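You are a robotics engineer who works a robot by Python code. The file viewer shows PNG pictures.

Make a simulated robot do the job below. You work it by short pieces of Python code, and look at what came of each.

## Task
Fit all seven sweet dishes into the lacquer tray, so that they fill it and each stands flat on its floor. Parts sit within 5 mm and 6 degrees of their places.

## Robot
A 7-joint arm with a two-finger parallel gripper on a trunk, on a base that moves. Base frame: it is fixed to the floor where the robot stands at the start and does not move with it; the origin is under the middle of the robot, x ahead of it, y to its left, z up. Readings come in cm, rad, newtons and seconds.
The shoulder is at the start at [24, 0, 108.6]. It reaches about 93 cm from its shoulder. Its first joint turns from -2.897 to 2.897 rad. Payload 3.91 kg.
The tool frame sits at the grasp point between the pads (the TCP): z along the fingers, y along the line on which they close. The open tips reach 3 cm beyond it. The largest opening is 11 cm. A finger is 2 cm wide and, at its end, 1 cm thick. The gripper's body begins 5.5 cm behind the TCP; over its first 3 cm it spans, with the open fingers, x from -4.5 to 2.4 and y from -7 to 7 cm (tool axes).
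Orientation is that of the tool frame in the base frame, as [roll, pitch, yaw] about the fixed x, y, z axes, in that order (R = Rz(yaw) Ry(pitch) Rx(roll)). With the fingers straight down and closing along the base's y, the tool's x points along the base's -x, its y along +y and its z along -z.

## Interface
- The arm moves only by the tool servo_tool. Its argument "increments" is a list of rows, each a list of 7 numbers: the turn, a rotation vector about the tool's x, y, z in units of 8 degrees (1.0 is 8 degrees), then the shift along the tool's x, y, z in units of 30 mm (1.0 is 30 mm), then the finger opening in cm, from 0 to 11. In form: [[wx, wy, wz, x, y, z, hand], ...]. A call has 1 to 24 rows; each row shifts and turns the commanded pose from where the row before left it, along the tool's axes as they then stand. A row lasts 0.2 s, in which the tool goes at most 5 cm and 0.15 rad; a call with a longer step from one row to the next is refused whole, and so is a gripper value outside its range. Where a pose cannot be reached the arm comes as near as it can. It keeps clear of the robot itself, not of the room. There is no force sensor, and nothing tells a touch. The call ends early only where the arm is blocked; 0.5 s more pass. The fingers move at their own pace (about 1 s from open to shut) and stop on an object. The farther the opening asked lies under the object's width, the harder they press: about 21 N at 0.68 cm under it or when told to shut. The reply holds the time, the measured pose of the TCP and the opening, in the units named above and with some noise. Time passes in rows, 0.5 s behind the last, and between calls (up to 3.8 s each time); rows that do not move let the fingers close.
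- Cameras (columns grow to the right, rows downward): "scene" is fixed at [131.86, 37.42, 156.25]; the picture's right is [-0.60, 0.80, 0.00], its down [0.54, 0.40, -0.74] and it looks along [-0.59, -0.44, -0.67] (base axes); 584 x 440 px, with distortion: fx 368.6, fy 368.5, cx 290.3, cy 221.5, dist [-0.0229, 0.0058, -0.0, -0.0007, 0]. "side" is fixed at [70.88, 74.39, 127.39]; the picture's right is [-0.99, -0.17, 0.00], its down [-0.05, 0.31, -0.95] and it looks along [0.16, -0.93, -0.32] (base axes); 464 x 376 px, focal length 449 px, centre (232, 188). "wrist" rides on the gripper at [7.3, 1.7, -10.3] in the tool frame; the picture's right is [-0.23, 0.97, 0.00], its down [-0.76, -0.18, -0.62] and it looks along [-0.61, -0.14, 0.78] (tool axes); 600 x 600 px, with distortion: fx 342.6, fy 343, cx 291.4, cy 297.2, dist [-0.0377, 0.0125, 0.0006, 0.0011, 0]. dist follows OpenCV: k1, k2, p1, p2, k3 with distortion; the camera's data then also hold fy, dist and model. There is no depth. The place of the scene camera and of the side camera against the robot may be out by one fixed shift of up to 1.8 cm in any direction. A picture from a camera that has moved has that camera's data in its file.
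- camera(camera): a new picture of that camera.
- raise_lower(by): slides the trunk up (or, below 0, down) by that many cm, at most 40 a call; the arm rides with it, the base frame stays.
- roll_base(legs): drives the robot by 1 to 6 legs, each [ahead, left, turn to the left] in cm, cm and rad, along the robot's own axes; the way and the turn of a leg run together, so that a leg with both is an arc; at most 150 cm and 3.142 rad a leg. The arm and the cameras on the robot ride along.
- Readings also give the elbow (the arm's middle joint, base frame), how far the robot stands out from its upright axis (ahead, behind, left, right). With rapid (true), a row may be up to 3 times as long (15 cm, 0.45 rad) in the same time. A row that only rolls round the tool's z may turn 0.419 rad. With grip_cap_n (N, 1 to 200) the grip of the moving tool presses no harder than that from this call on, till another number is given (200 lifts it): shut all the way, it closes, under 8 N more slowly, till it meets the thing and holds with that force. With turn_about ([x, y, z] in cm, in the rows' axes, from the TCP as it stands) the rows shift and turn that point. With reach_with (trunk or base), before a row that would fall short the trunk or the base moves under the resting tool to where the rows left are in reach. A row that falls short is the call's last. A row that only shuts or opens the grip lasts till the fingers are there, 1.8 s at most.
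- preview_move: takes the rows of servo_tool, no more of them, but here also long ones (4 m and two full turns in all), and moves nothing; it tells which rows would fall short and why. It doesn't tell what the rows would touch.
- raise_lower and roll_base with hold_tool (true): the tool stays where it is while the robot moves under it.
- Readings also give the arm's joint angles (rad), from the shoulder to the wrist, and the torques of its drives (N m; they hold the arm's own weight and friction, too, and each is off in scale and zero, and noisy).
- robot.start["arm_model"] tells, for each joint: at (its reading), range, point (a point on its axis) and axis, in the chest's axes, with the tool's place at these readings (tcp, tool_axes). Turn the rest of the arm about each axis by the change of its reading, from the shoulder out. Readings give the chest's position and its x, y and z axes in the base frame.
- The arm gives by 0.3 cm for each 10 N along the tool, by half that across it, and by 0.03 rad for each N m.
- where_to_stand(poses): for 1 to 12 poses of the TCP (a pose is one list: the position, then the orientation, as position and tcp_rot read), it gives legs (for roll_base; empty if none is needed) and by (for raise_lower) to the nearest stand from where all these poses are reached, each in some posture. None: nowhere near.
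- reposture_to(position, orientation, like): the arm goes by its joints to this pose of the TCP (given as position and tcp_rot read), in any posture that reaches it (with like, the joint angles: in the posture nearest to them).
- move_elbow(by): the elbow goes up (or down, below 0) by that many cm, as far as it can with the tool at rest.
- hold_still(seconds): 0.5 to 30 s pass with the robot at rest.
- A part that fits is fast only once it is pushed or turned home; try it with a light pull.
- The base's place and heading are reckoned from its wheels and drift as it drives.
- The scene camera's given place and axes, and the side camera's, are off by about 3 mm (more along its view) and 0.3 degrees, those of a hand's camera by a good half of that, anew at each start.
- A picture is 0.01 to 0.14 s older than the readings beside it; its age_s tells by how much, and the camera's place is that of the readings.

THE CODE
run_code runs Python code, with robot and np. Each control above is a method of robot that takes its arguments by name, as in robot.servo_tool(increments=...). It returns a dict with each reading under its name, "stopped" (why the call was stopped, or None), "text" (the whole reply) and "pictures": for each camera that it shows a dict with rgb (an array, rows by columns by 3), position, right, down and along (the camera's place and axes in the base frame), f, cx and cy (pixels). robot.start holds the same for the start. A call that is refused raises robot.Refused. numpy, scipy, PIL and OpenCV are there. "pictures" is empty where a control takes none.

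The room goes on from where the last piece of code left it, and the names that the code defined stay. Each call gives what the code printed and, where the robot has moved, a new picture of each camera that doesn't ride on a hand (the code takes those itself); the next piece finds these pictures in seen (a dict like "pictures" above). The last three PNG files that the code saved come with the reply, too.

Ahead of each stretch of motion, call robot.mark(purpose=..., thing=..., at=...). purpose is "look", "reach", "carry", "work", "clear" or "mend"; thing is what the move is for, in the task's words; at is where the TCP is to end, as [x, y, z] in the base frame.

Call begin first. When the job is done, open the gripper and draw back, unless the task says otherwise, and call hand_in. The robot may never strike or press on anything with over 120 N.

Request:
begin()

```text
The code runs in /workdir/runs/start0.
time_s: 0.0
position: [57.87, 24.4, 111.2]
tcp_rot: [-3.141, 0.0, 3.141]
finger_gap: 10.99
joint angles: [-1.606, 1.796, 1.107, 1.901, 1.187, 1.918, 2.724]
joint torques: [-1.52, 13.97, -8.34, -2.25, 0.19, -0.02, 0.13]
elbow: [26.0, 34.89, 118.35]
trunk travel left (down, up): [-60.1, 8.1]
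robot x, y, heading: [-0.32, -0.01, 0.002]
stands out: [62.6, 34.0, 41.8, 34.0]
chest position: [14.17, -0.01, 108.74]
chest axes: [[1.0, 0.0, 0.0], [0.0, 1.0, 0.0], [0.0, 0.0, 1.0]]
at 0 s; pictures: scene, side
```

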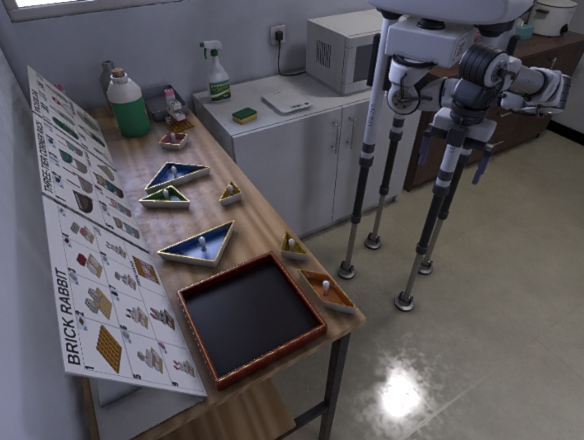

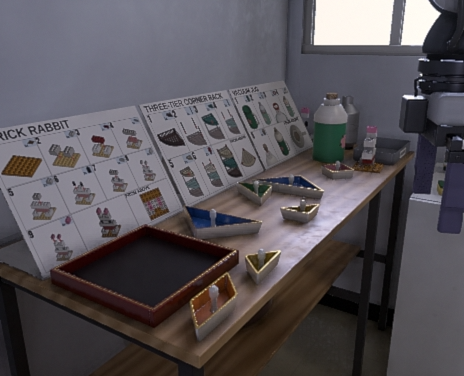

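```python
import numpy as np, cv2, json
from PIL import Image
s=robot.start
print(s.keys())
for k,v in s.items():
    if k not in('pictures','text'): print(k,v)
for c,p in s['pictures'].items():
    print(c,{k:(v if k!='rgb' else v.shape) for k,v in p.items()})
def up(img,box,sc,fn):
    x0,y0,x1,y1=box
    im=Image.fromarray(img).crop(box).resize(((x1-x0)*sc,(y1-y0)*sc),Image.BICUBIC); im.save(fn)
up(s['pictures']['scene']['rgb'],(120,110,380,400),4,'a.png')
up(s['pictures']['side']['rgb'],(30,130,400,360),4,'b.png')
```

```text
dict_keys(['stopped', 'text', 'time_s', 'position', 'tcp_rot', 'finger_gap', 'joint angles', 'joint torques', 'elbow', 'trunk travel left (down, up)', 'robot x, y, heading', 'stands out', 'chest position', 'chest axes', 'pictures', 'arm_model'])
stopped None
time_s 0.0
position [57.87, 24.4, 111.2]
tcp_rot [-3.141, 0.0, 3.141]
finger_gap 10.99
joint angles [-1.606, 1.796, 1.107, 1.901, 1.187, 1.918, 2.724]
joint torques [-1.52, 13.97, -8.34, -2.25, 0.19, -0.02, 0.13]
elbow [26.0, 34.89, 118.35]
trunk travel left (down, up) [-60.1, 8.1]
robot x, y, heading [-0.32, -0.01, 0.002]
stands out [62.6, 34.0, 41.8, 34.0]
chest position [14.17, -0.01, 108.74]
chest axes [[1.0, 0.0, 0.0], [0.0, 1.0, 0.0], [0.0, 0.0, 1.0]]
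arm_model {'at': [-1.60518, 1.79559, 1.10706, 1.90084, 1.18717, 1.91742, 2.72463], 'range': [[-2.86234, 2.86234], [-1.15192, 2.16421], [-2.56563, 2.56563], [0.03491, 2.56563], [-2.86234, 2.86234], [-2.00713, 2.00713], [-3.00197, 3.00197]], 'point': [[10.0, 0.0, 10.0], [10.0, 0.0, 0.0], [9.64, 10.52, 2.41], [11.96, 34.83, 9.56], [22.78, 33.62, 14.72], [43.82, 24.29, 23.05], [43.83, 24.29, 16.05]], 'axis': [[0.0, 0.0, -1.0], [0.9994, 0.0343, 0.0], [-0.0335, 0.9743, 0.2229], [0.4402, 0.2146, -0.8719], [0.8597, -0.3809, 0.3403], [0.405, 0.9143, 0.0001], [0.0005, -0.0001, -1.0]], 'slides': [False, False, False, False, False, False, False], 'tcp': [43.84, 24.29, 2.55], 'tool_axes': [[-1.0, 0.0001, -0.0005], [0.0001, 1.0, -0.0001], [0.0005, -0.0001, -1.0]]}
scene {'position': array([131.86,  37.42, 156.25]), 'right': array([-0.598 ,  0.8015,  0.    ]), 'down': array([ 0.5381,  0.4015, -0.7411]), 'along': array([-0.594 , -0.4432, -0.6714]), 'f': 368.6, 'cx': 290.3, 'cy': 221.5, 'fy': 368.5, 'dist': array([-0.0229,  0.0058, -0.    , -0.0007,  0.    ]), 'model': 'radial', 'age_s': 0.102, 'rgb': (440, 584, 3)}
wrist {'position': array([ 50.58,  25.88, 121.66]), 'right': array([0.2284, 0.9736, 0.0014]), 'down': array([ 0.7617, -0.1795,  0.6225]), 'along': array([ 0.6064, -0.1411, -0.7825]), 'f': 342.6, 'cx': 291.4, 'cy': 297.2, 'fy': 343.0, 'dist': array([-0.0377,  0.0125,  0.0006,  0.0011,  0.    ]), 'model': 'radial', 'age_s': 0.029, 'rgb': (600, 600, 3)}
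side {'position': array([ 70.88,  74.39, 127.39]), 'right': array([-0.9855, -0.1697,  0.    ]), 'down': array([-0.0541,  0.3144, -0.9478]), 'along': array([ 0.1609, -0.934 , -0.319 ]), 'f': 448.8, 'cx': 232.0, 'cy': 188.0, 'age_s': 0.064, 'rgb': (376, 464, 3)}
at 0 s; pictures: a.png, b.png
```

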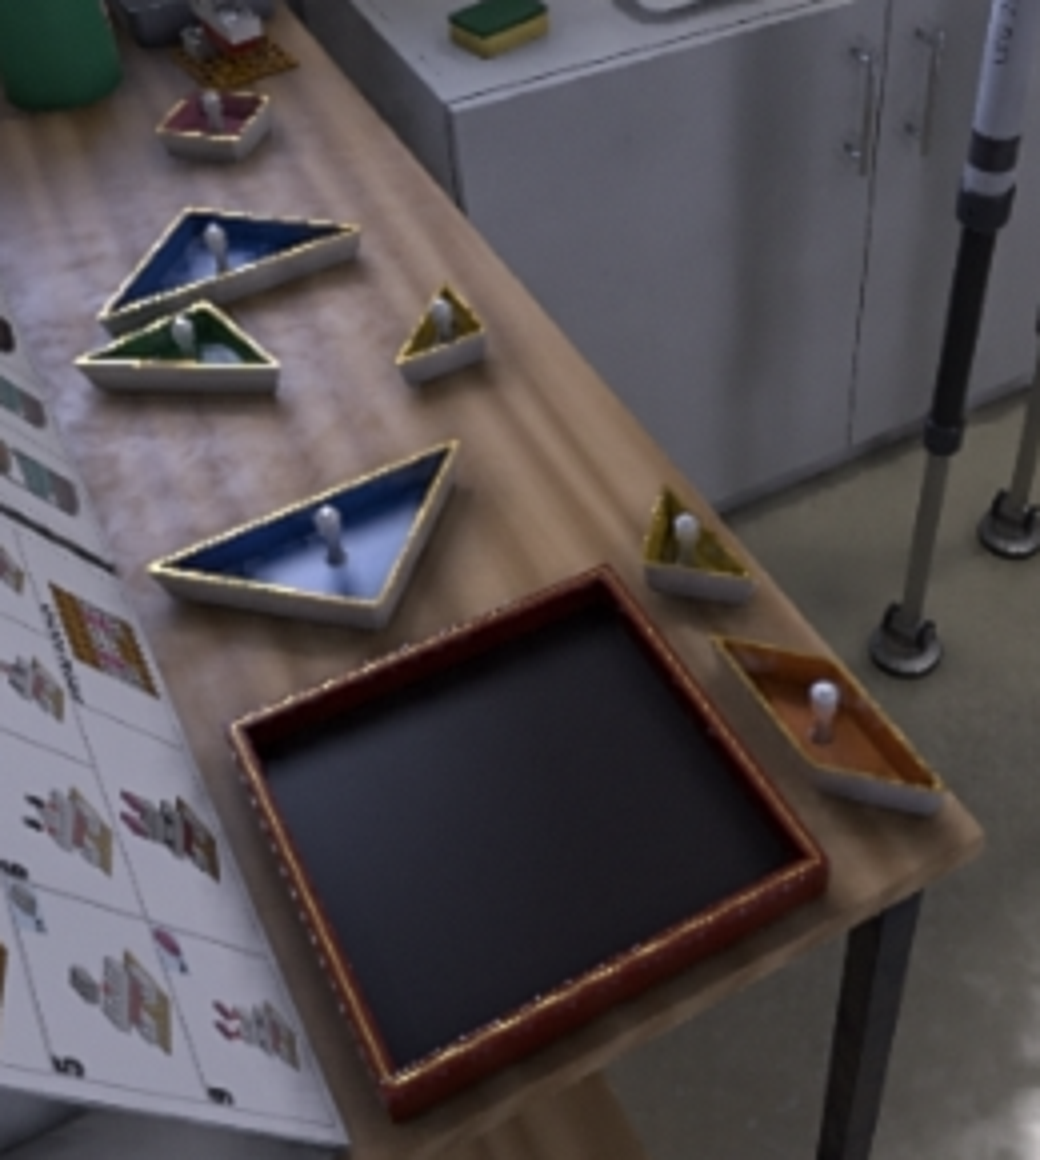

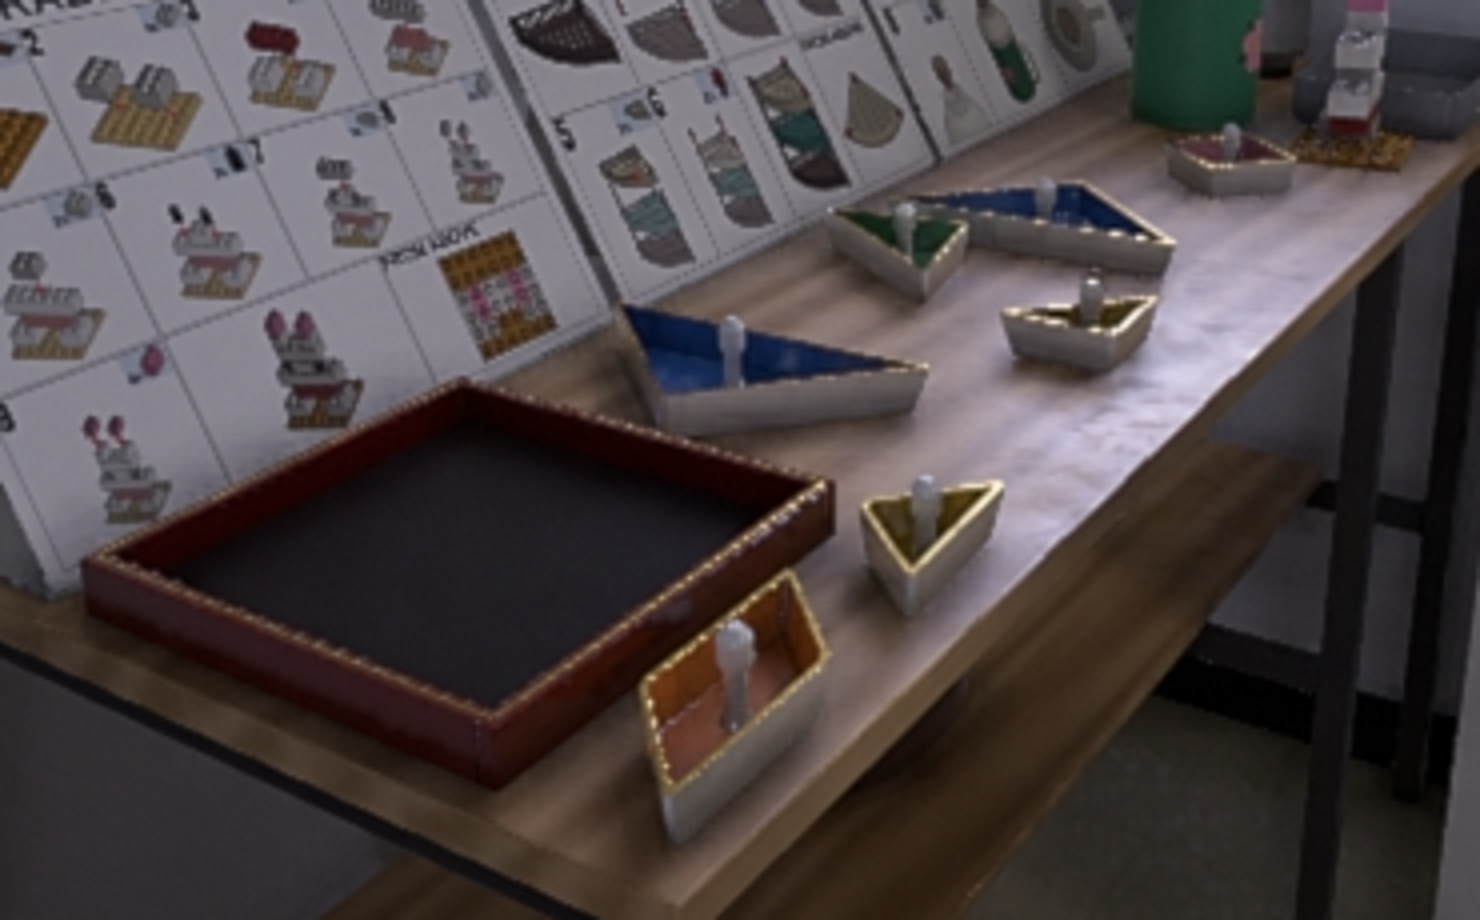

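```python
Image.fromarray(s['pictures']['wrist']['rgb']).resize((1200,1200),Image.BICUBIC).save('w.png')
def ray(p,uv):
    uv=np.atleast_2d(np.array(uv,float))
    K=np.array([[p['f'],0,p['cx']],[0,p.get('fy',p['f']),p['cy']],[0,0,1]])
    d=np.array(p.get('dist',np.zeros(5)),float)
    n=cv2.undistortPoints(uv.reshape(-1,1,2),K,d).reshape(-1,2)
    r=n[:,:1]*p['right']+n[:,1:]*p['down']+p['along']
    return r/np.linalg.norm(r,axis=1,keepdims=True)
def proj(p,X):
    X=np.atleast_2d(np.array(X,float))-p['position']
    z=X@p['along']; x=X@p['right']/z; y=X@p['down']/z
    k1,k2,p1,p2,k3=p.get('dist',np.zeros(5))
    r2=x*x+y*y; g=1+k1*r2+k2*r2*r2+k3*r2**3
    xd=x*g+2*p1*x*y+p2*(r2+2*x*x); yd=y*g+p1*(r2+2*y*y)+2*p2*x*y
    return np.stack([p['f']*xd+p['cx'],p.get('fy',p['f'])*yd+p['cy']],1)
def onz(p,uv,z):
    r=ray(p,uv); t=(z-p['position'][2])/r[:,2]
    return p['position']+r*t[:,None]
def tri(obs):
    A=np.zeros((3,3));b=np.zeros(3)
    for p,uv in obs:
        r=ray(p,uv)[0];M=np.eye(3)-np.outer(r,r);A+=M;b+=M@p['position']
    X=np.linalg.solve(A,b)
    return X,[np.round(proj(p,X)[0]-uv,1) for p,uv in obs]
sc=s['pictures']['scene'];sd=s['pictures']['side']
A=lambda u,v:np.array([120+(u+.5)/4-.5,110+(v+.5)/4-.5])
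B=lambda u,v:np.array([30+(u+.5)/4-.5,130+(v+.5)/4-.5])
pts={'tr_far_wall':((233,725),(463,380)),'tr_far_edge':((606,567),(830,484)),'tr_near_edge':((823,860),(490,717)),'tr_near_wall':((390,1085),(88,560)),
'k_par':((824,692),(735,633)),'k_y1':((686,523),(925,485)),'k_b1':((328,516),(733,324)),'k_y2':((443,306),(1092,280)),'k_g':((183,325),(905,212)),'k_b2':((216,232),(1046,185)),'k_sq':((211,99),(1232,130)),
'b1a':((152,568),(622,305)),'b1b':((457,442),(928,367)),'b1c':((381,605),(660,397)),
'par1':((714,638),(790,570)),'par2':((832,655),(828,655)),'par3':((945,790),(668,793)),'par4':((812,762),(643,688)),
'parb':((932,812),(675,843)),'trb':((825,893),(495,788))}
np.set_printoptions(precision=2,suppress=True,linewidth=160)
for k,(a,b) in pts.items():
    print(k,*tri([(sc,A(*a)),(sd,B(*b))]))
```

```text
tr_far_wall [105.8  -14.28  87.46] [array([0., 1.]), array([ 0.7, -0.8])]
tr_far_edge [83.34 -4.86 87.53] [array([-0.,  1.]), array([ 0.8, -1. ])]
tr_near_edge [93.03 17.73 87.78] [array([0.1, 0.6]), array([ 0.6, -0.6])]
tr_near_wall [115.4    8.02  87.37] [array([0.2, 2. ]), array([ 1.7, -1.3])]
k_par [84.53 12.22 89.1 ] [array([0. , 0.7]), array([ 0.7, -0.8])]
k_y1 [78.4  -2.21 89.16] [array([-0. ,  0.8]), array([ 0.7, -0.8])]
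k_b1 [ 91.7  -21.03  89.17] [array([-0. ,  0.9]), array([ 0.6, -0.7])]
k_y2 [ 71.29 -30.22  89.78] [array([-0. ,  0.4]), array([ 0.3, -0.4])]
k_g [ 84.34 -44.5   89.12] [array([-0.1,  1.4]), array([ 0.9, -1.2])]
k_b2 [ 74.92 -51.93  89.34] [array([-0.1,  1.3]), array([ 0.8, -1.2])]
k_sq [ 60.87 -69.37  89.39] [array([-0.1,  0.9]), array([ 0.6, -0.9])]
b1a [100.48 -28.46  87.01] [array([-0.,  1.]), array([ 0.6, -0.8])]
b1b [ 80.21 -20.75  87.42] [array([-0. ,  0.9]), array([ 0.6, -0.9])]
b1c [ 94.25 -13.96  87.49] [array([-0. ,  1.3]), array([ 0.9, -1.1])]
par1 [83.82  3.95 87.44] [array([0. , 0.5]), array([ 0.4, -0.5])]
par2 [80.91 10.59 87.57] [array([0.1, 1.2]), array([ 1.1, -1.3])]
par3 [85.19 20.72 87.5 ] [array([0.1, 0.9]), array([ 1., -1.])]
par4 [87.92 13.76 87.24] [array([0.1, 1.2]), array([ 1.2, -1.3])]
parb [85.15 20.21 84.93] [array([0.1, 0.7]), array([ 0.8, -0.8])]
trb [92.93 18.02 84.76] [array([0.1, 0.4]), array([ 0.4, -0.4])]
at 0 s; pictures: w.png
```

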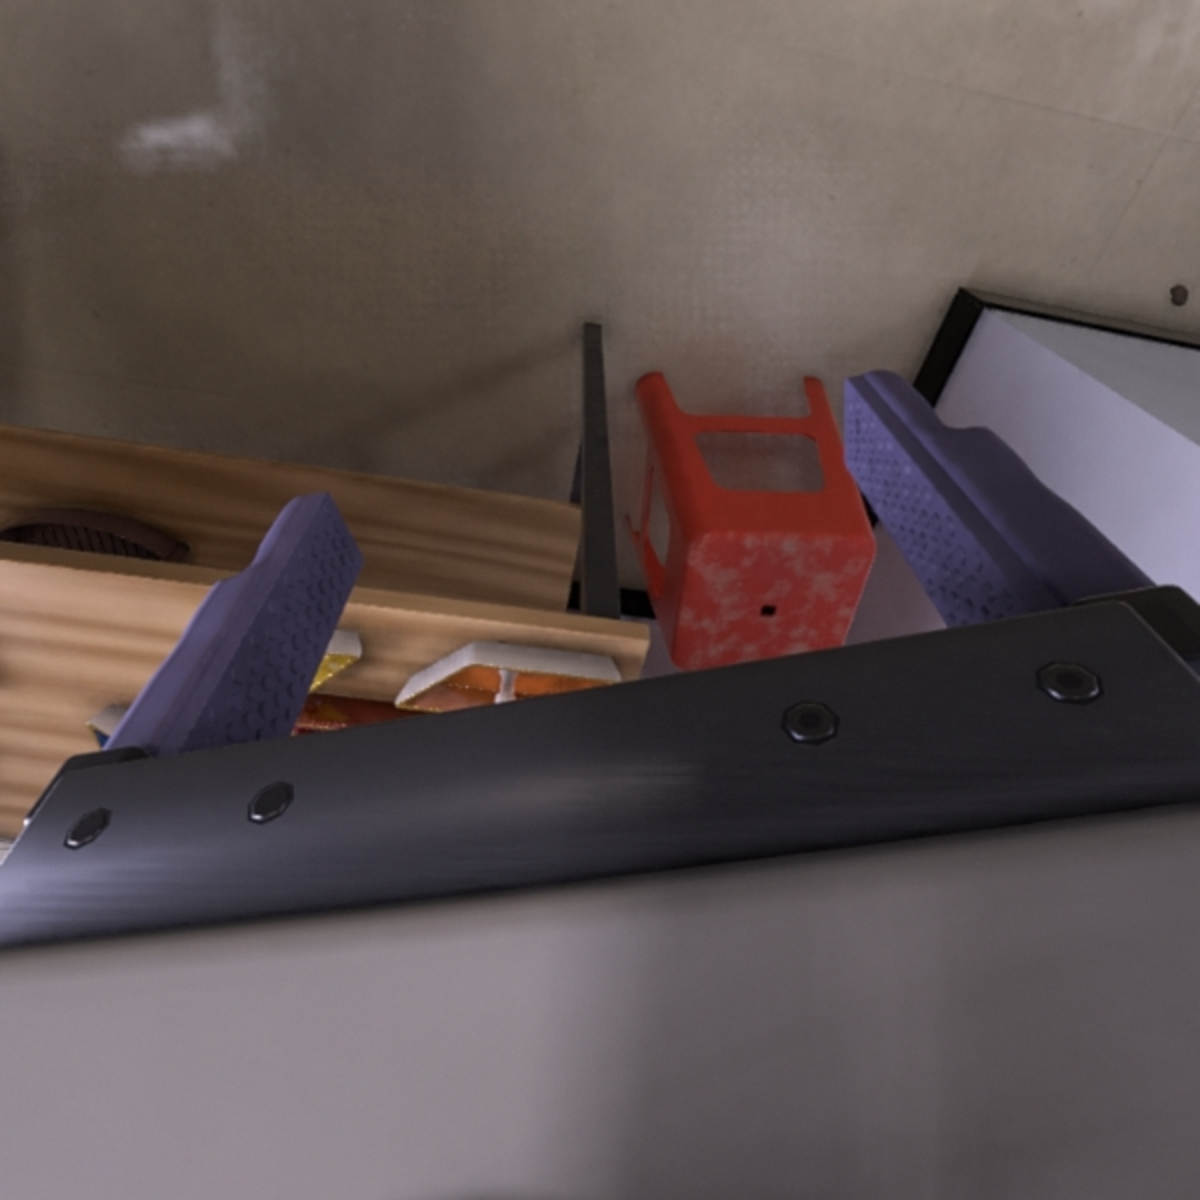

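```python
def ortho(p,z,x0,x1,y0,y1,res,img=None):
    # picture: up = +x, left = +y
    xs=np.arange(x1,x0,-res); ys=np.arange(y1,y0,-res)
    X,Y=np.meshgrid(xs,ys,indexing='ij')
    P=np.stack([X.ravel(),Y.ravel(),np.full(X.size,z)],1)
    uv=proj(p,P).astype(np.float32)
    bad=((P-p['position'])@p['along'])<1
    uv[bad]=-10
    return cv2.remap(p['rgb'] if img is None else img,uv[:,0].reshape(X.shape),uv[:,1].reshape(X.shape),cv2.INTER_CUBIC)
def grid(im,x1,y1,res,step=10):
    im=im.copy();H,W=im.shape[:2]
    for x in np.arange(np.floor(x1/step)*step,x1-H*res,-step):
        r=int(round((x1-x)/res));cv2.line(im,(0,r),(W,r),(0,255,255),1);cv2.putText(im,'x%g'%x,(2,r-2),0,0.45,(255,255,0),1)
    for y in np.arange(np.floor(y1/step)*step,y1-W*res,-step):
        c=int(round((y1-y)/res));cv2.line(im,(c,0),(c,H),(0,255,255),1);cv2.putText(im,'y%g'%y,(c+2,12),0,0.45,(255,255,0),1)
    return im
o=ortho(sc,87.4,30,130,-100,40,0.1)
Image.fromarray(grid(o,130,40,0.1)).save('a.png')
Image.fromarray(sc['rgb']).resize((584*3,440*3),Image.BICUBIC).save('b.png')
```

```text
at 0 s; pictures: a.png, b.png
```

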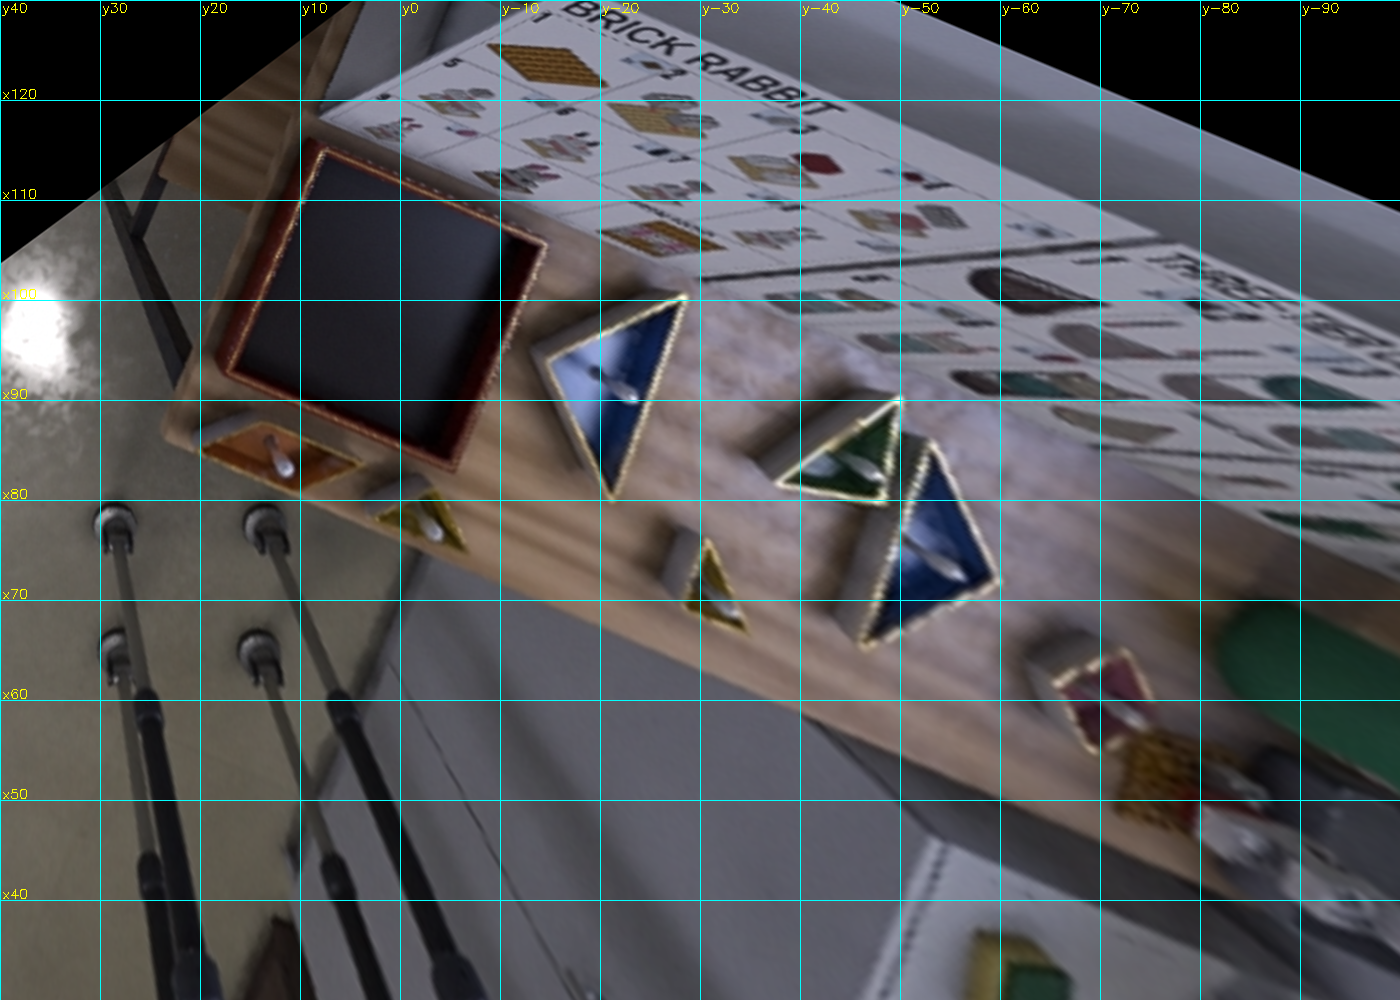

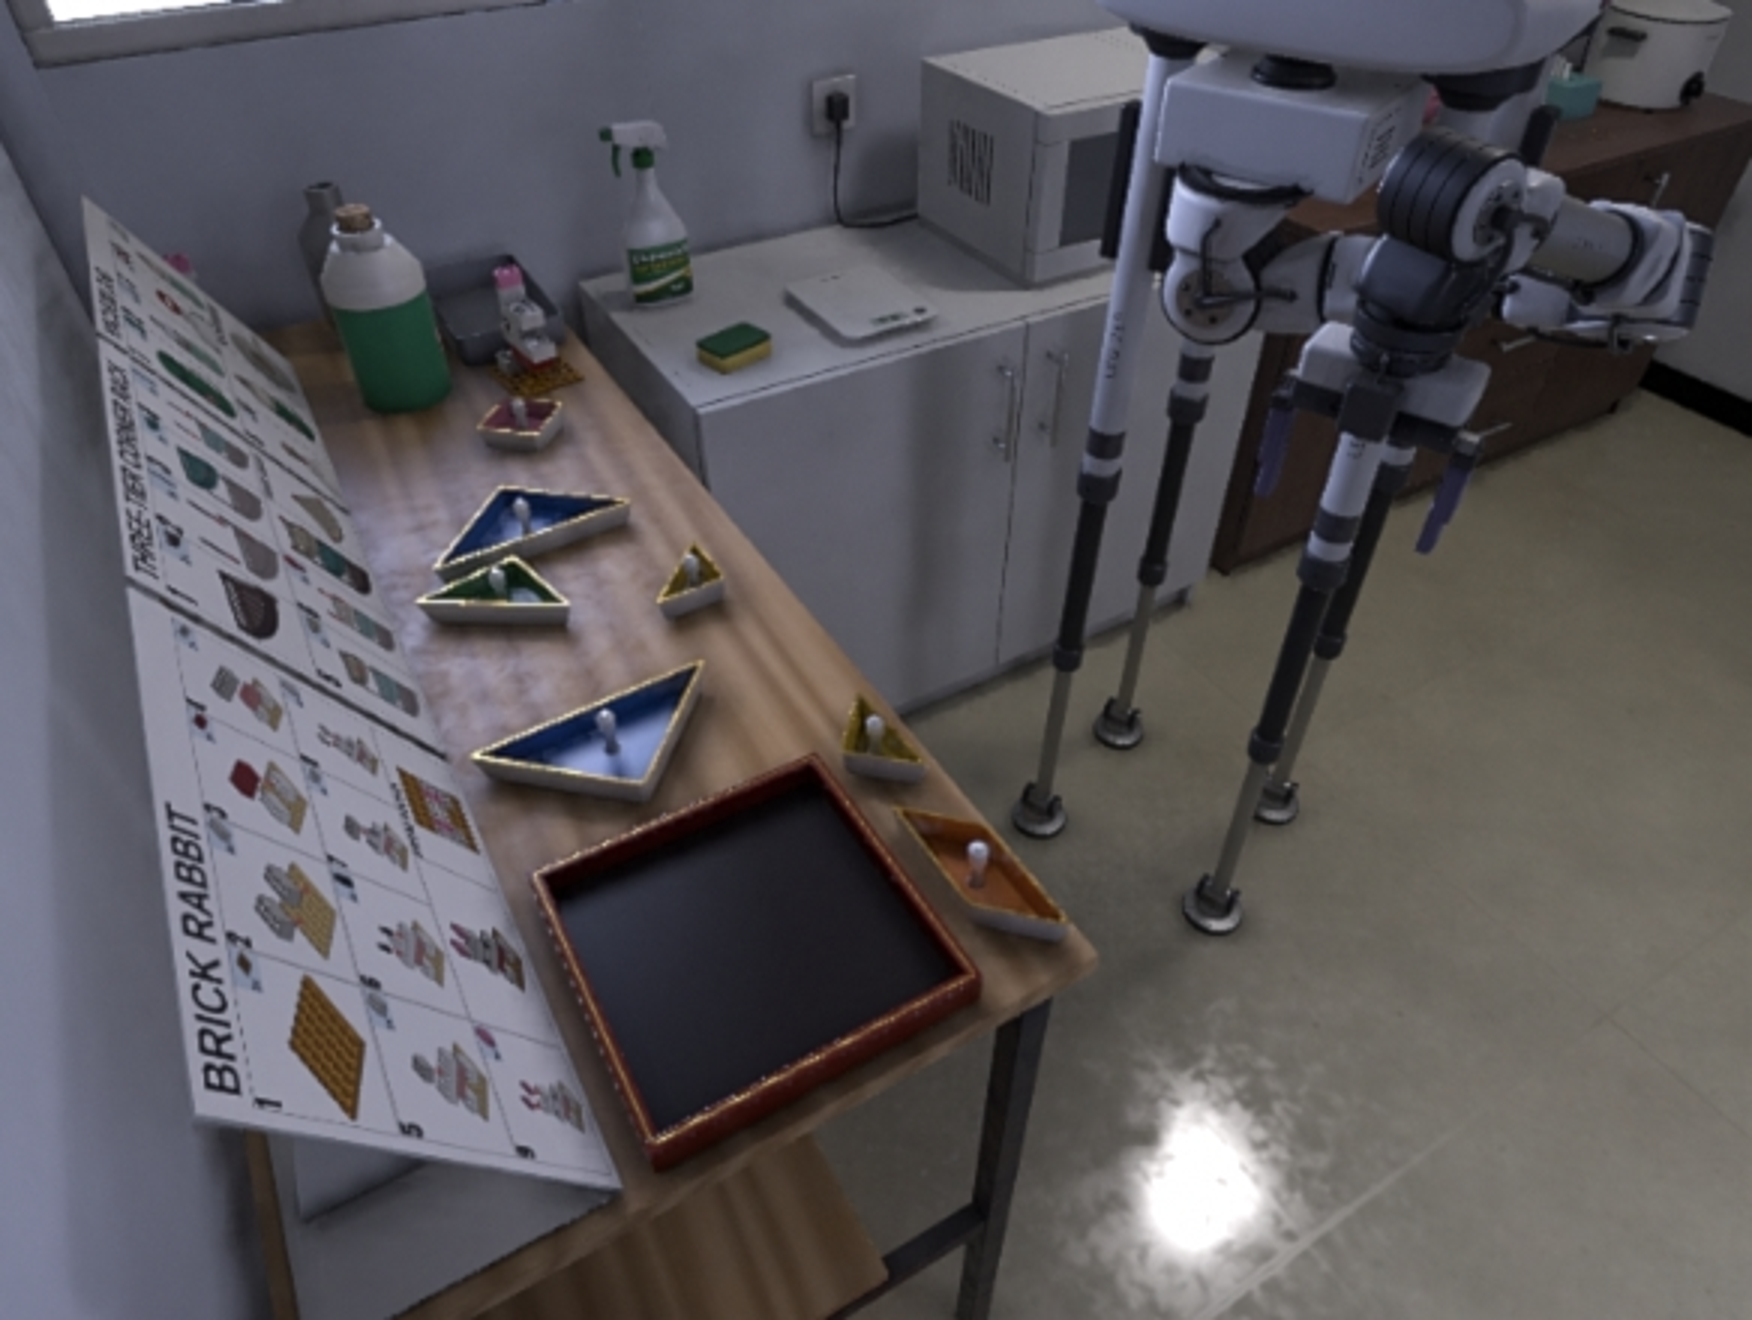

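```python
th=np.radians(23.2)
U=np.array([np.sin(th),np.cos(th),0]);V=np.array([np.cos(th),-np.sin(th),0])
uv_=lambda X:np.stack([np.atleast_2d(X)@U,np.atleast_2d(X)@V,np.atleast_2d(X)[:,2]],1)
C3=lambda u,v:np.array([(u+.5)/3-.5,(v+.5)/3-.5])
print('feet',onz(sc,[C3(1040,820),C3(1212,918),C3(1118,733),C3(1275,808)],1))
print('cab bottom',uv_(onz(sc,[C3(905,718),C3(1190,600)],5)))
for z in (70,75,80,85): print('cab top',z,uv_(onz(sc,[C3(697,408),C3(1025,318),C3(580,283)],z)).ravel())
print('table edge',uv_(onz(sc,[C3(1097,958),C3(700,490),C3(590,360),C3(620,1190),C3(445,755)],84.8)))
print('poster',[ (uv_(tri([(sc,a),(sd,b)])[0]),tri([(sc,a),(sd,b)])[1]) for a,b in [(C3(128,587),(137,106)),(C3(445,755),(184,208)),(C3(620,1188),(42,278)),(C3(352,212),(331,94)),(C3(508,272),(371,129))]])
for k,(a,b) in pts.items():
    print(k,uv_(tri([(sc,A(*a)),(sd,B(*b))])[0]))
P=[[106,-3,93,np.pi,0,np.pi],[107,5,93,np.pi,0,np.pi],[60.9,-69.4,93,np.pi,0,np.pi],[84.3,-44.5,93,np.pi,0,np.pi],[84.5,12.2,93,np.pi,0,np.pi],[71.3,-30.2,93,np.pi,0,np.pi]]
print(robot.where_to_stand(poses=P))
```

```text
feet [[  9.73 -15.66   1.  ]
 [ 10.93  18.29   1.  ]
 [-18.56 -14.56   1.  ]
 [-18.53  17.62   1.  ]]
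cab bottom [[-41.83  24.84   5.  ]
 [-41.76 -48.06   5.  ]]
cab top 70 [ -61.81   52.33   70.    -62.39  -11.29   70.   -116.96   52.49   70.  ]
cab top 75 [ -53.22   55.47   75.    -53.77   -4.46   75.   -105.18   55.62   75.  ]
cab top 80 [-44.63  58.61  80.   -45.14   2.36  80.   -93.39  58.75  80.  ]
cab top 85 [-36.04  61.75  85.   -36.52   9.19  85.   -81.61  61.88  85.  ]
table edge [[ 54.66  68.69  84.8 ]
 [-18.41  69.    84.8 ]
 [-56.31  69.13  84.8 ]
 [ 52.96 105.57  84.8 ]
 [  9.36 105.57  84.8 ]]
poster [(array([[ 10.9 , 120.66, 110.45]]), [array([-0. ,  0.9]), array([ 0.4, -0.5])]), (array([[ 10.84, 105.79,  85.41]]), [array([-0. ,  2.3]), array([ 1.5, -1.7])]), (array([[ 53.3 , 105.62,  84.99]]), [array([0.2, 1.9]), array([ 1.6, -1.2])]), (array([[-57.45,  93.7 , 108.81]]), [array([-0.1,  1.6]), array([ 0.8, -1.4])]), (array([[-55.73,  77.91,  98.56]]), [array([-0.2,  2.2]), array([ 1.3, -2.1])])]
tr_far_wall [[ 28.55 102.87  87.46]]
tr_far_edge [[28.36 78.52 87.53]]
tr_near_edge [[52.94 78.52 87.78]]
tr_near_wall [[ 52.84 102.91  87.37]]
k_par [[44.53 72.88 89.1 ]]
k_y1 [[28.85 72.93 89.16]]
k_b1 [[16.79 92.57 89.17]]
k_y2 [[ 0.3  77.43 89.78]]
k_g [[-7.68 95.05 89.12]]
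k_b2 [[-18.22  89.32  89.34]]
k_sq [[-39.78  83.28  89.39]]
b1a [[ 13.43 103.57  87.01]]
b1b [[12.53 81.89 87.42]]
b1c [[24.29 92.13 87.49]]
par1 [[36.65 75.48 87.44]]
par2 [[41.61 70.2  87.57]]
par3 [[52.61 70.14 87.5 ]]
par4 [[47.28 75.39 87.24]]
parb [[52.12 70.3  84.93]]
trb [[53.17 78.32 84.76]]
{'stopped': None, 'text': 'legs: [[30.0, -15.0, 0.0]]\nby: -10.0', 'legs': [[30.0, -15.0, 0.0]], 'by': -10.0, 'pictures': {}}
at 0 s; pictures: scene, side
```

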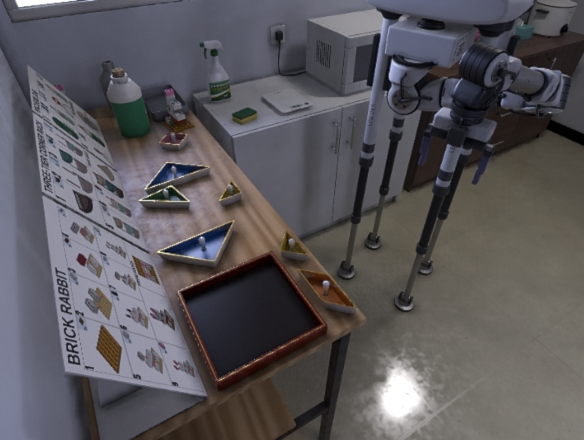

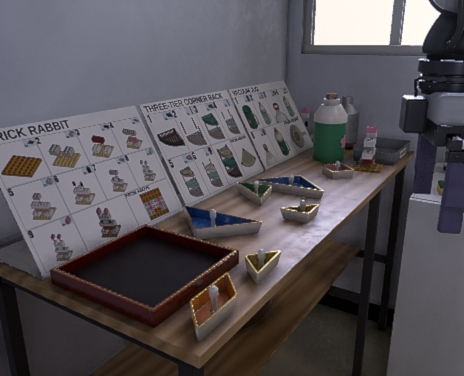

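```python
from scipy.spatial.transform import Rotation as Rot
from scipy.optimize import least_squares
am=s['arm_model']
AX=np.array(am['axis']);AX/=np.linalg.norm(AX,axis=1,keepdims=True);PT=np.array(am['point']);Q0=np.array(am['at']);RG=np.array(am['range'])
def fk(q):
    R=np.eye(3);t=np.zeros(3);pts_=[]
    for i in range(7):
        pts_.append(R@PT[i]+t)
        Ri=Rot.from_rotvec(AX[i]*(q[i]-Q0[i])).as_matrix()
        t=t+R@(PT[i]-Ri@PT[i]);R=R@Ri
    return R@np.array(am['tcp'])+t,R@np.array(am['tool_axes']).T,np.array(pts_)
def Rpsi(psi):
    a=np.radians(psi);x=np.array([np.cos(a),np.sin(a),0]);z=np.array([0,0,-1.]);return np.stack([x,np.cross(z,x),z],1)
def ik(p,psi,q0,chest,ez=None):
    def f(q):
        t,R,pp=fk(q)
        r=np.r_[t+chest-p,30*Rot.from_matrix(R@Rpsi(psi).T).as_rotvec(),0.02*(q-q0)]
        if ez is not None: r=np.r_[r,0.01*(pp[3][2]+chest[2]-ez)]
        return r
    r=least_squares(f,np.clip(q0,RG[:,0]+1e-3,RG[:,1]-1e-3),bounds=(RG[:,0],RG[:,1]))
    return r.x,np.linalg.norm(r.fun[:6]),fk(r.x)[2][3]+chest
for base in [(27,-13),(29,-12)]:
  ch=np.array([14.5+base[0],base[1],108.74])
  for nm,p in dict(par=(84.5,12.2),y1=(78.4,-2.2),b1=(91.7,-21),y2=(71.3,-30.2),g=(84.3,-44.5),b2=(74.9,-51.9),sq=(60.9,-69.4),far=(110,5),near=(90,-2)).items():
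    for z in (91,100):
        q0=Q0.copy();q0[6]=1
        az=np.degrees(np.arctan2(p[1]-ch[1],p[0]-ch[0]-10))
        q,e,el=ik(np.r_[p,z],az-90,q0,ch,118)
        print(base,nm,z,round(az),q,round(e,2),el)
```

```text
(27, -13) par 91 37 [-1.71  1.84  1.65  2.11  1.38  1.37  0.54] 0.0 [ 50.27  21.97 117.92]
(27, -13) par 100 37 [-1.72  1.81  1.39  2.06  1.27  1.61  0.55] 0.0 [ 49.76  21.93 117.96]
(27, -13) y1 91 22 [-1.65  1.83  1.55  2.51  1.4   1.37  0.34] 0.0 [ 52.28  21.97 117.94]
(27, -13) y1 100 22 [-1.66  1.8   1.24  2.44  1.17  1.6   0.36] 0.0 [ 51.61  21.97 117.99]
(27, -13) b1 91 -11 [-0.87  1.84  1.64  2.13  1.38  1.37  0.53] 0.0 [ 76.69  11.28 117.91]
(27, -13) b1 100 -11 [-0.88  1.81  1.39  2.08  1.27  1.61  0.54] 0.0 [ 76.32  11.64 117.98]
(27, -13) y2 91 -41 [-0.58  1.82  1.54  2.57  1.39  1.38  0.32] 0.7 [ 82.49   3.26 117.86]
(27, -13) y2 100 -41 [-0.61  1.8   1.19  2.52  1.14  1.6   0.33] 0.0 [ 81.87   4.3  118.04]
(27, -13) g 91 -44 [-0.22  1.84  1.68  1.97  1.36  1.37  0.61] 0.0 [ 86.26  -8.95 117.89]
(27, -13) g 100 -44 [-0.23  1.82  1.43  1.92  1.29  1.61  0.62] 0.0 [ 86.18  -8.47 117.98]
(27, -13) b2 91 -59 [0.05 1.84 1.68 1.98 1.36 1.37 0.61] 0.0 [ 86.12 -18.11 117.88]
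(27, -13) b2 100 -59 [0.03 1.82 1.43 1.93 1.29 1.61 0.62] 0.0 [ 86.16 -17.62 117.99]
(27, -13) sq 91 -81 [0.67 1.85 1.8  1.51 1.28 1.37 0.85] 0.0 [ 76.61 -37.42 117.77]
(27, -13) sq 100 -81 [0.66 1.83 1.55 1.46 1.32 1.62 0.85] 0.0 [ 76.9  -37.06 117.92]
(27, -13) far 91 17 [-0.92  1.85  1.87  1.32  1.21  1.36  0.96] 0.0 [ 75.23  12.77 117.75]
(27, -13) far 100 17 [-0.94  1.83  1.6   1.26  1.31  1.62  0.95] 0.0 [ 74.84  13.08 117.89]
(27, -13) near 91 16 [-1.36  1.83  1.63  2.16  1.38  1.37  0.52] 0.0 [ 62.25  20.3  117.92]
(27, -13) near 100 16 [-1.37  1.81  1.38  2.11  1.26  1.61  0.53] 0.0 [ 61.74  20.44 117.97]
(29, -12) par 91 38 [-1.76  1.83  1.63  2.18  1.39  1.37  0.51] 0.0 [ 50.54  22.86 117.92]
(29, -12) par 100 38 [-1.77  1.81  1.37  2.13  1.26  1.61  0.52] 0.0 [ 50.01  22.8  117.96]
(29, -12) y1 91 21 [-1.67  1.83  1.54  2.57  1.4   1.38  0.32] 0.26 [ 53.42  22.99 117.91]
(29, -12) y1 100 21 [-1.69  1.8   1.2   2.51  1.14  1.6   0.34] 0.0 [ 52.53  22.96 117.99]
(29, -12) b1 91 -13 [-0.86  1.83  1.63  2.19  1.39  1.37  0.5 ] 0.0 [ 78.79  12.17 117.92]
(29, -12) b1 100 -13 [-0.88  1.81  1.37  2.13  1.26  1.61  0.52] 0.0 [ 78.41  12.55 117.99]
(29, -12) y2 91 -46 [-0.5   1.82  1.53  2.57  1.38  1.39  0.32] 1.33 [ 85.73   1.72 117.77]
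(29, -12) y2 100 -46 [-0.54  1.8   1.18  2.54  1.13  1.6   0.32] 0.0 [ 84.98   3.2  118.05]
(29, -12) g 91 -47 [-0.18  1.84  1.67  2.    1.37  1.37  0.6 ] 0.0 [ 88.38  -9.13 117.89]
(29, -12) g 100 -47 [-0.2   1.82  1.42  1.95  1.29  1.61  0.61] 0.0 [ 88.31  -8.64 117.98]
(29, -12) b2 91 -62 [0.09 1.84 1.67 1.98 1.36 1.37 0.61] 0.0 [ 87.84 -18.73 117.88]
(29, -12) b2 100 -62 [0.08 1.82 1.43 1.93 1.29 1.61 0.62] 0.0 [ 87.91 -18.24 117.99]
(29, -12) sq 91 -83 [0.73 1.85 1.81 1.48 1.27 1.37 0.87] 0.0 [ 77.25 -37.75 117.76]
(29, -12) sq 100 -83 [0.71 1.83 1.56 1.43 1.32 1.62 0.87] 0.0 [ 77.56 -37.4  117.92]
(29, -12) far 91 17 [-0.98  1.85  1.83  1.43  1.25  1.36  0.9 ] 0.0 [ 75.81  14.99 117.79]
(29, -12) far 100 17 [-0.99  1.83  1.57  1.37  1.32  1.62  0.89] 0.0 [ 75.42  15.28 117.91]
(29, -12) near 91 15 [-1.39  1.83  1.62  2.23  1.39  1.37  0.48] 0.0 [ 63.33  21.58 117.92]
(29, -12) near 100 15 [-1.4   1.81  1.35  2.18  1.25  1.61  0.49] 0.0 [ 62.8   21.71 117.98]
at 0 s; pictures: none, as the robot has not moved
```

```python
LOG=[]
def snap(tag,n=1):
    out=[]
    for i in range(n):
        r=robot.camera(camera='wrist');p=r['pictures']['wrist'];p['tag']=tag;p['read']={k:v for k,v in r.items() if k not in('pictures','text')};out.append(p)
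    LOG.append(out);return out
def show(r):
    print({k:r[k] for k in ('stopped','time_s','position','tcp_rot','finger_gap','joint angles','elbow','robot x, y, heading','chest position') if k in r})
robot.mark(purpose='reach',thing='orange parallelogram sweet dish',at=[81.2,12.4,111.2])
r=robot.roll_base(legs=[[23,-12,0]]);show(r)
v=snap('stand',3)
print(v[0].keys());print(v[0]['read'])
for p in v: print(p['position'],p['along'],p['age_s'])
Image.fromarray(v[-1]['rgb']).resize((1200,1200),Image.BICUBIC).save('w.png')
```

```text
{'stopped': None, 'time_s': 1.7, 'position': [80.98, 12.23, 111.11], 'tcp_rot': [3.14, 0.0, -3.14], 'finger_gap': 10.99, 'joint angles': [-1.604, 1.796, 1.108, 1.901, 1.187, 1.918, 2.724], 'elbow': [49.14, 23.06, 118.25], 'robot x, y, heading': [23.05, -12.42, 0.003], 'chest position': [37.24, -12.02, 108.62]}
dict_keys(['position', 'right', 'down', 'along', 'f', 'cx', 'cy', 'fy', 'dist', 'model', 'age_s', 'rgb', 'tag', 'read'])
{'stopped': None, 'taken': ''}
[ 73.75  13.79 121.42] [ 0.61 -0.14 -0.78] 0.038
[ 73.75  13.79 121.42] [ 0.61 -0.14 -0.78] 0.038
[ 73.75  13.79 121.42] [ 0.61 -0.14 -0.78] 0.038
at 2 s; pictures: scene, side, w.png
```

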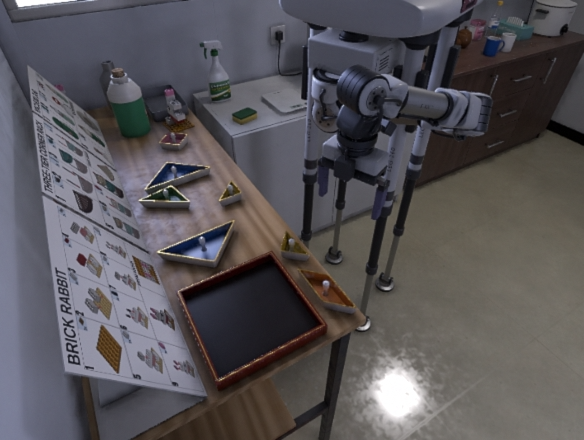

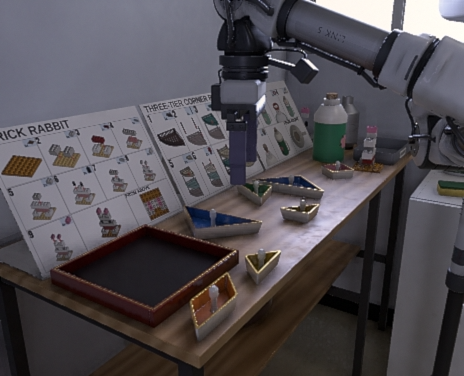

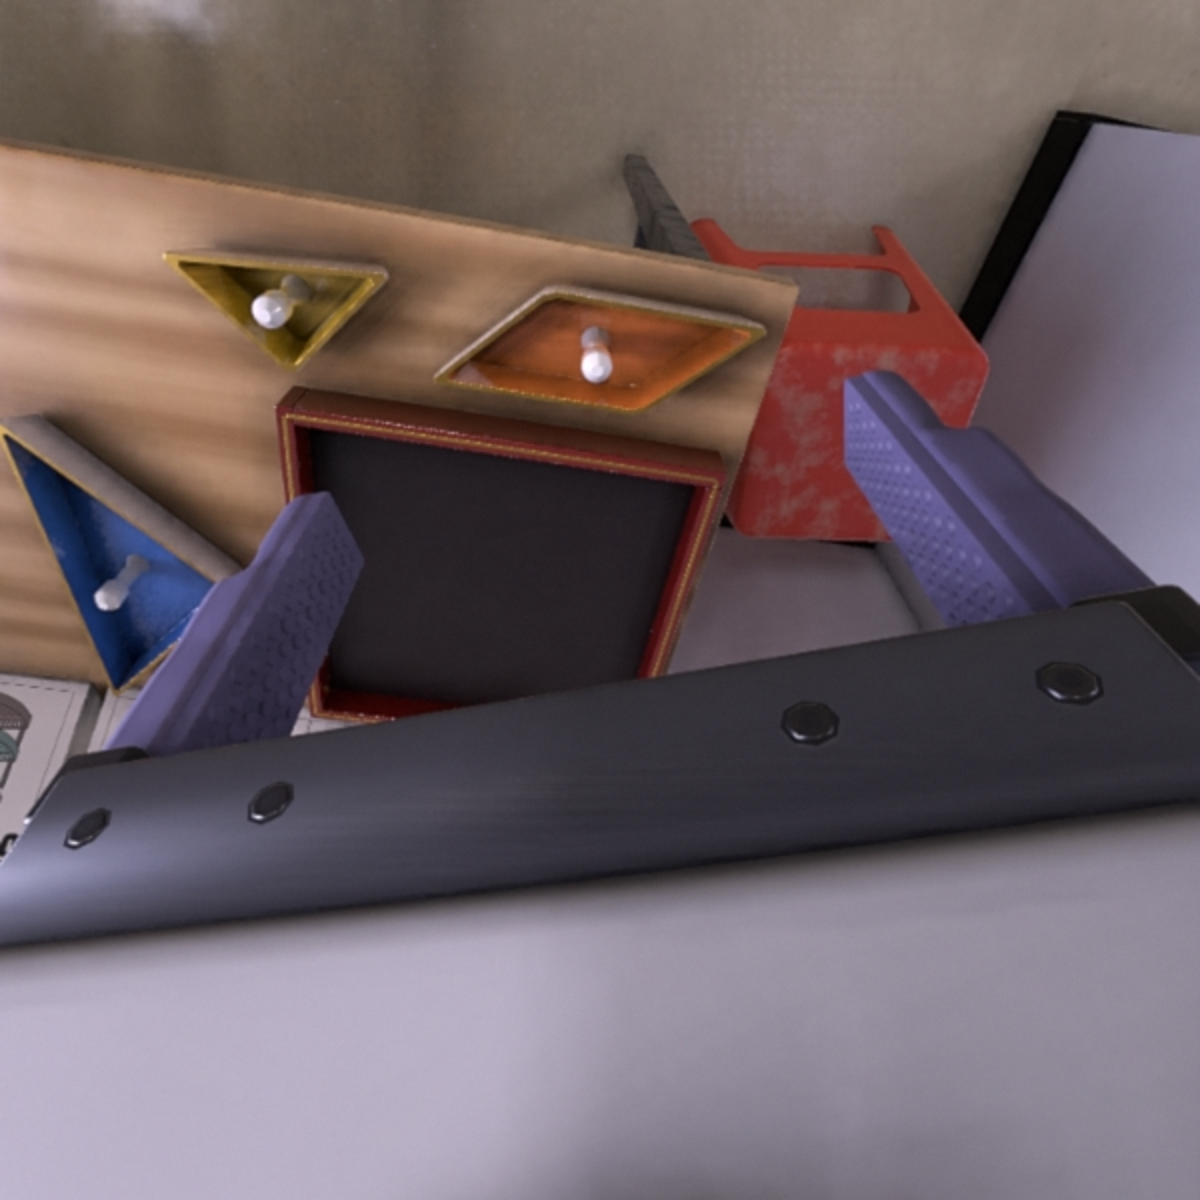

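```python
print(np.abs(v[0]['rgb'].astype(int)-v[1]['rgb']).mean())
w0=v[0]
up(w0['rgb'],(70,110,400,380),5,'a.png')
W2=lambda u,v:np.array([(u+.5)/2-.5,(v+.5)/2-.5])
wp={'tr_far_edge':(287,412),'tr_near_edge':(716,482),'k_par':(596,366),'k_y1':(271,311),'k_b1':(109,597),'par1':(438,378),'par2':(549,291),'par3':(765,330),'par4':(640,410),'b1a':(115,690),'tr_far_wall':(318,715)}
for k,uv in wp.items():
    a,b=pts[k]
    X0=tri([(sc,A(*a)),(sd,B(*b))])[0]
    print(k,X0,onz(w0,W2(*uv),X0[2])[0]-X0, tri([(sc,A(*a)),(sd,B(*b)),(w0,W2(*uv))]))
# finger tips
def toolpose(r):
    return np.array(r['position'],float),Rot.from_euler('xyz',r['tcp_rot']).as_matrix()
t,R=toolpose(r)
print(R.T@(w0['position']-t),R.T@w0['right'],R.T@w0['down'],R.T@w0['along'])
for x in(-1,1):
  for y in (-5.5,5.5,-6.5,6.5):
    print(x,y,proj(w0,t+R@[x,y,3])*2+.5)
```

```text
2.195335185185185
tr_far_edge [83.34 -4.86 87.53] [1.19 0.36 0.  ] (array([83.79, -4.32, 88.02]), [array([0.5, 1.6]), array([-1.9, -2.2]), array([-3.5, -5.1])])
tr_near_edge [93.03 17.73 87.78] [ 0.62 -0.8   0.  ] (array([93.25, 17.36, 87.76]), [array([-1.9,  0.5]), array([ 0. , -1.9]), array([ 3.5, -4. ])])
k_par [84.53 12.22 89.1 ] [ 0.78 -0.33  0.  ] (array([84.8 , 12.13, 89.27]), [array([-0.9,  0.8]), array([-0.9, -2.1]), array([ 1.3, -5.1])])
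k_y1 [78.4  -2.21 89.16] [0.97 0.21 0.  ] (array([78.8 , -1.86, 89.51]), [array([0.1, 1.3]), array([-1.7, -1.8]), array([-3. , -5.6])])
k_b1 [ 91.7  -21.03  89.17] [0.6  0.98 0.  ] (array([ 91.93, -20.32,  89.44]), [array([1. , 1.8]), array([-1.1, -0.8]), array([-5. , -0.5])])
par1 [83.82  3.95 87.44] [ 0.86 -0.11  0.  ] (array([84.12,  4.07, 87.73]), [array([-0.3,  0.7]), array([-1.4, -1.8]), array([-0.3, -4.7])])
par2 [80.91 10.59 87.57] [ 0.95 -0.18  0.  ] (array([81.27, 10.61, 87.81]), [array([-0.6,  1.5]), array([-1.1, -2.7]), array([ 0.4, -6.3])])
par3 [85.19 20.72 87.5 ] [ 0.77 -0.52  0.  ] (array([85.47, 20.49, 87.55]), [array([-1.4,  1.1]), array([-0.6, -2.5]), array([ 2.8, -5.6])])
par4 [87.92 13.76 87.24] [ 0.87 -0.22  0.  ] (array([88.2 , 13.73, 87.47]), [array([-0.6,  1.4]), array([-0.5, -2.8]), array([ 0.9, -4.7])])
b1a [100.48 -28.46  87.01] [0.77 0.93 0.  ] (array([100.69, -27.6 ,  87.39]), [array([1.1, 1.9]), array([-1.1, -1. ]), array([-4.2, -0.6])])
tr_far_wall [105.8  -14.28  87.46] [0.82 0.56 0.  ] (array([105.92, -13.65,  87.87]), [array([1. , 1.6]), array([-0.9, -1.4]), array([-2.5, -1.1])])
[  7.23   1.59 -10.31] [-0.22  0.97 -0.  ] [-0.76 -0.18 -0.62] [-0.61 -0.14  0.78]
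-1 -5.5 [[371.54 564.19]]
-1 5.5 [[841.33 471.56]]
-1 -6.5 [[333.46 571.83]]
-1 6.5 [[888.27 462.46]]
1 -5.5 [[334.99 493.31]]
1 5.5 [[841.27 384.89]]
1 -6.5 [[294.41 502.29]]
1 6.5 [[892.28 374.32]]
at 2 s; pictures: a.png
```

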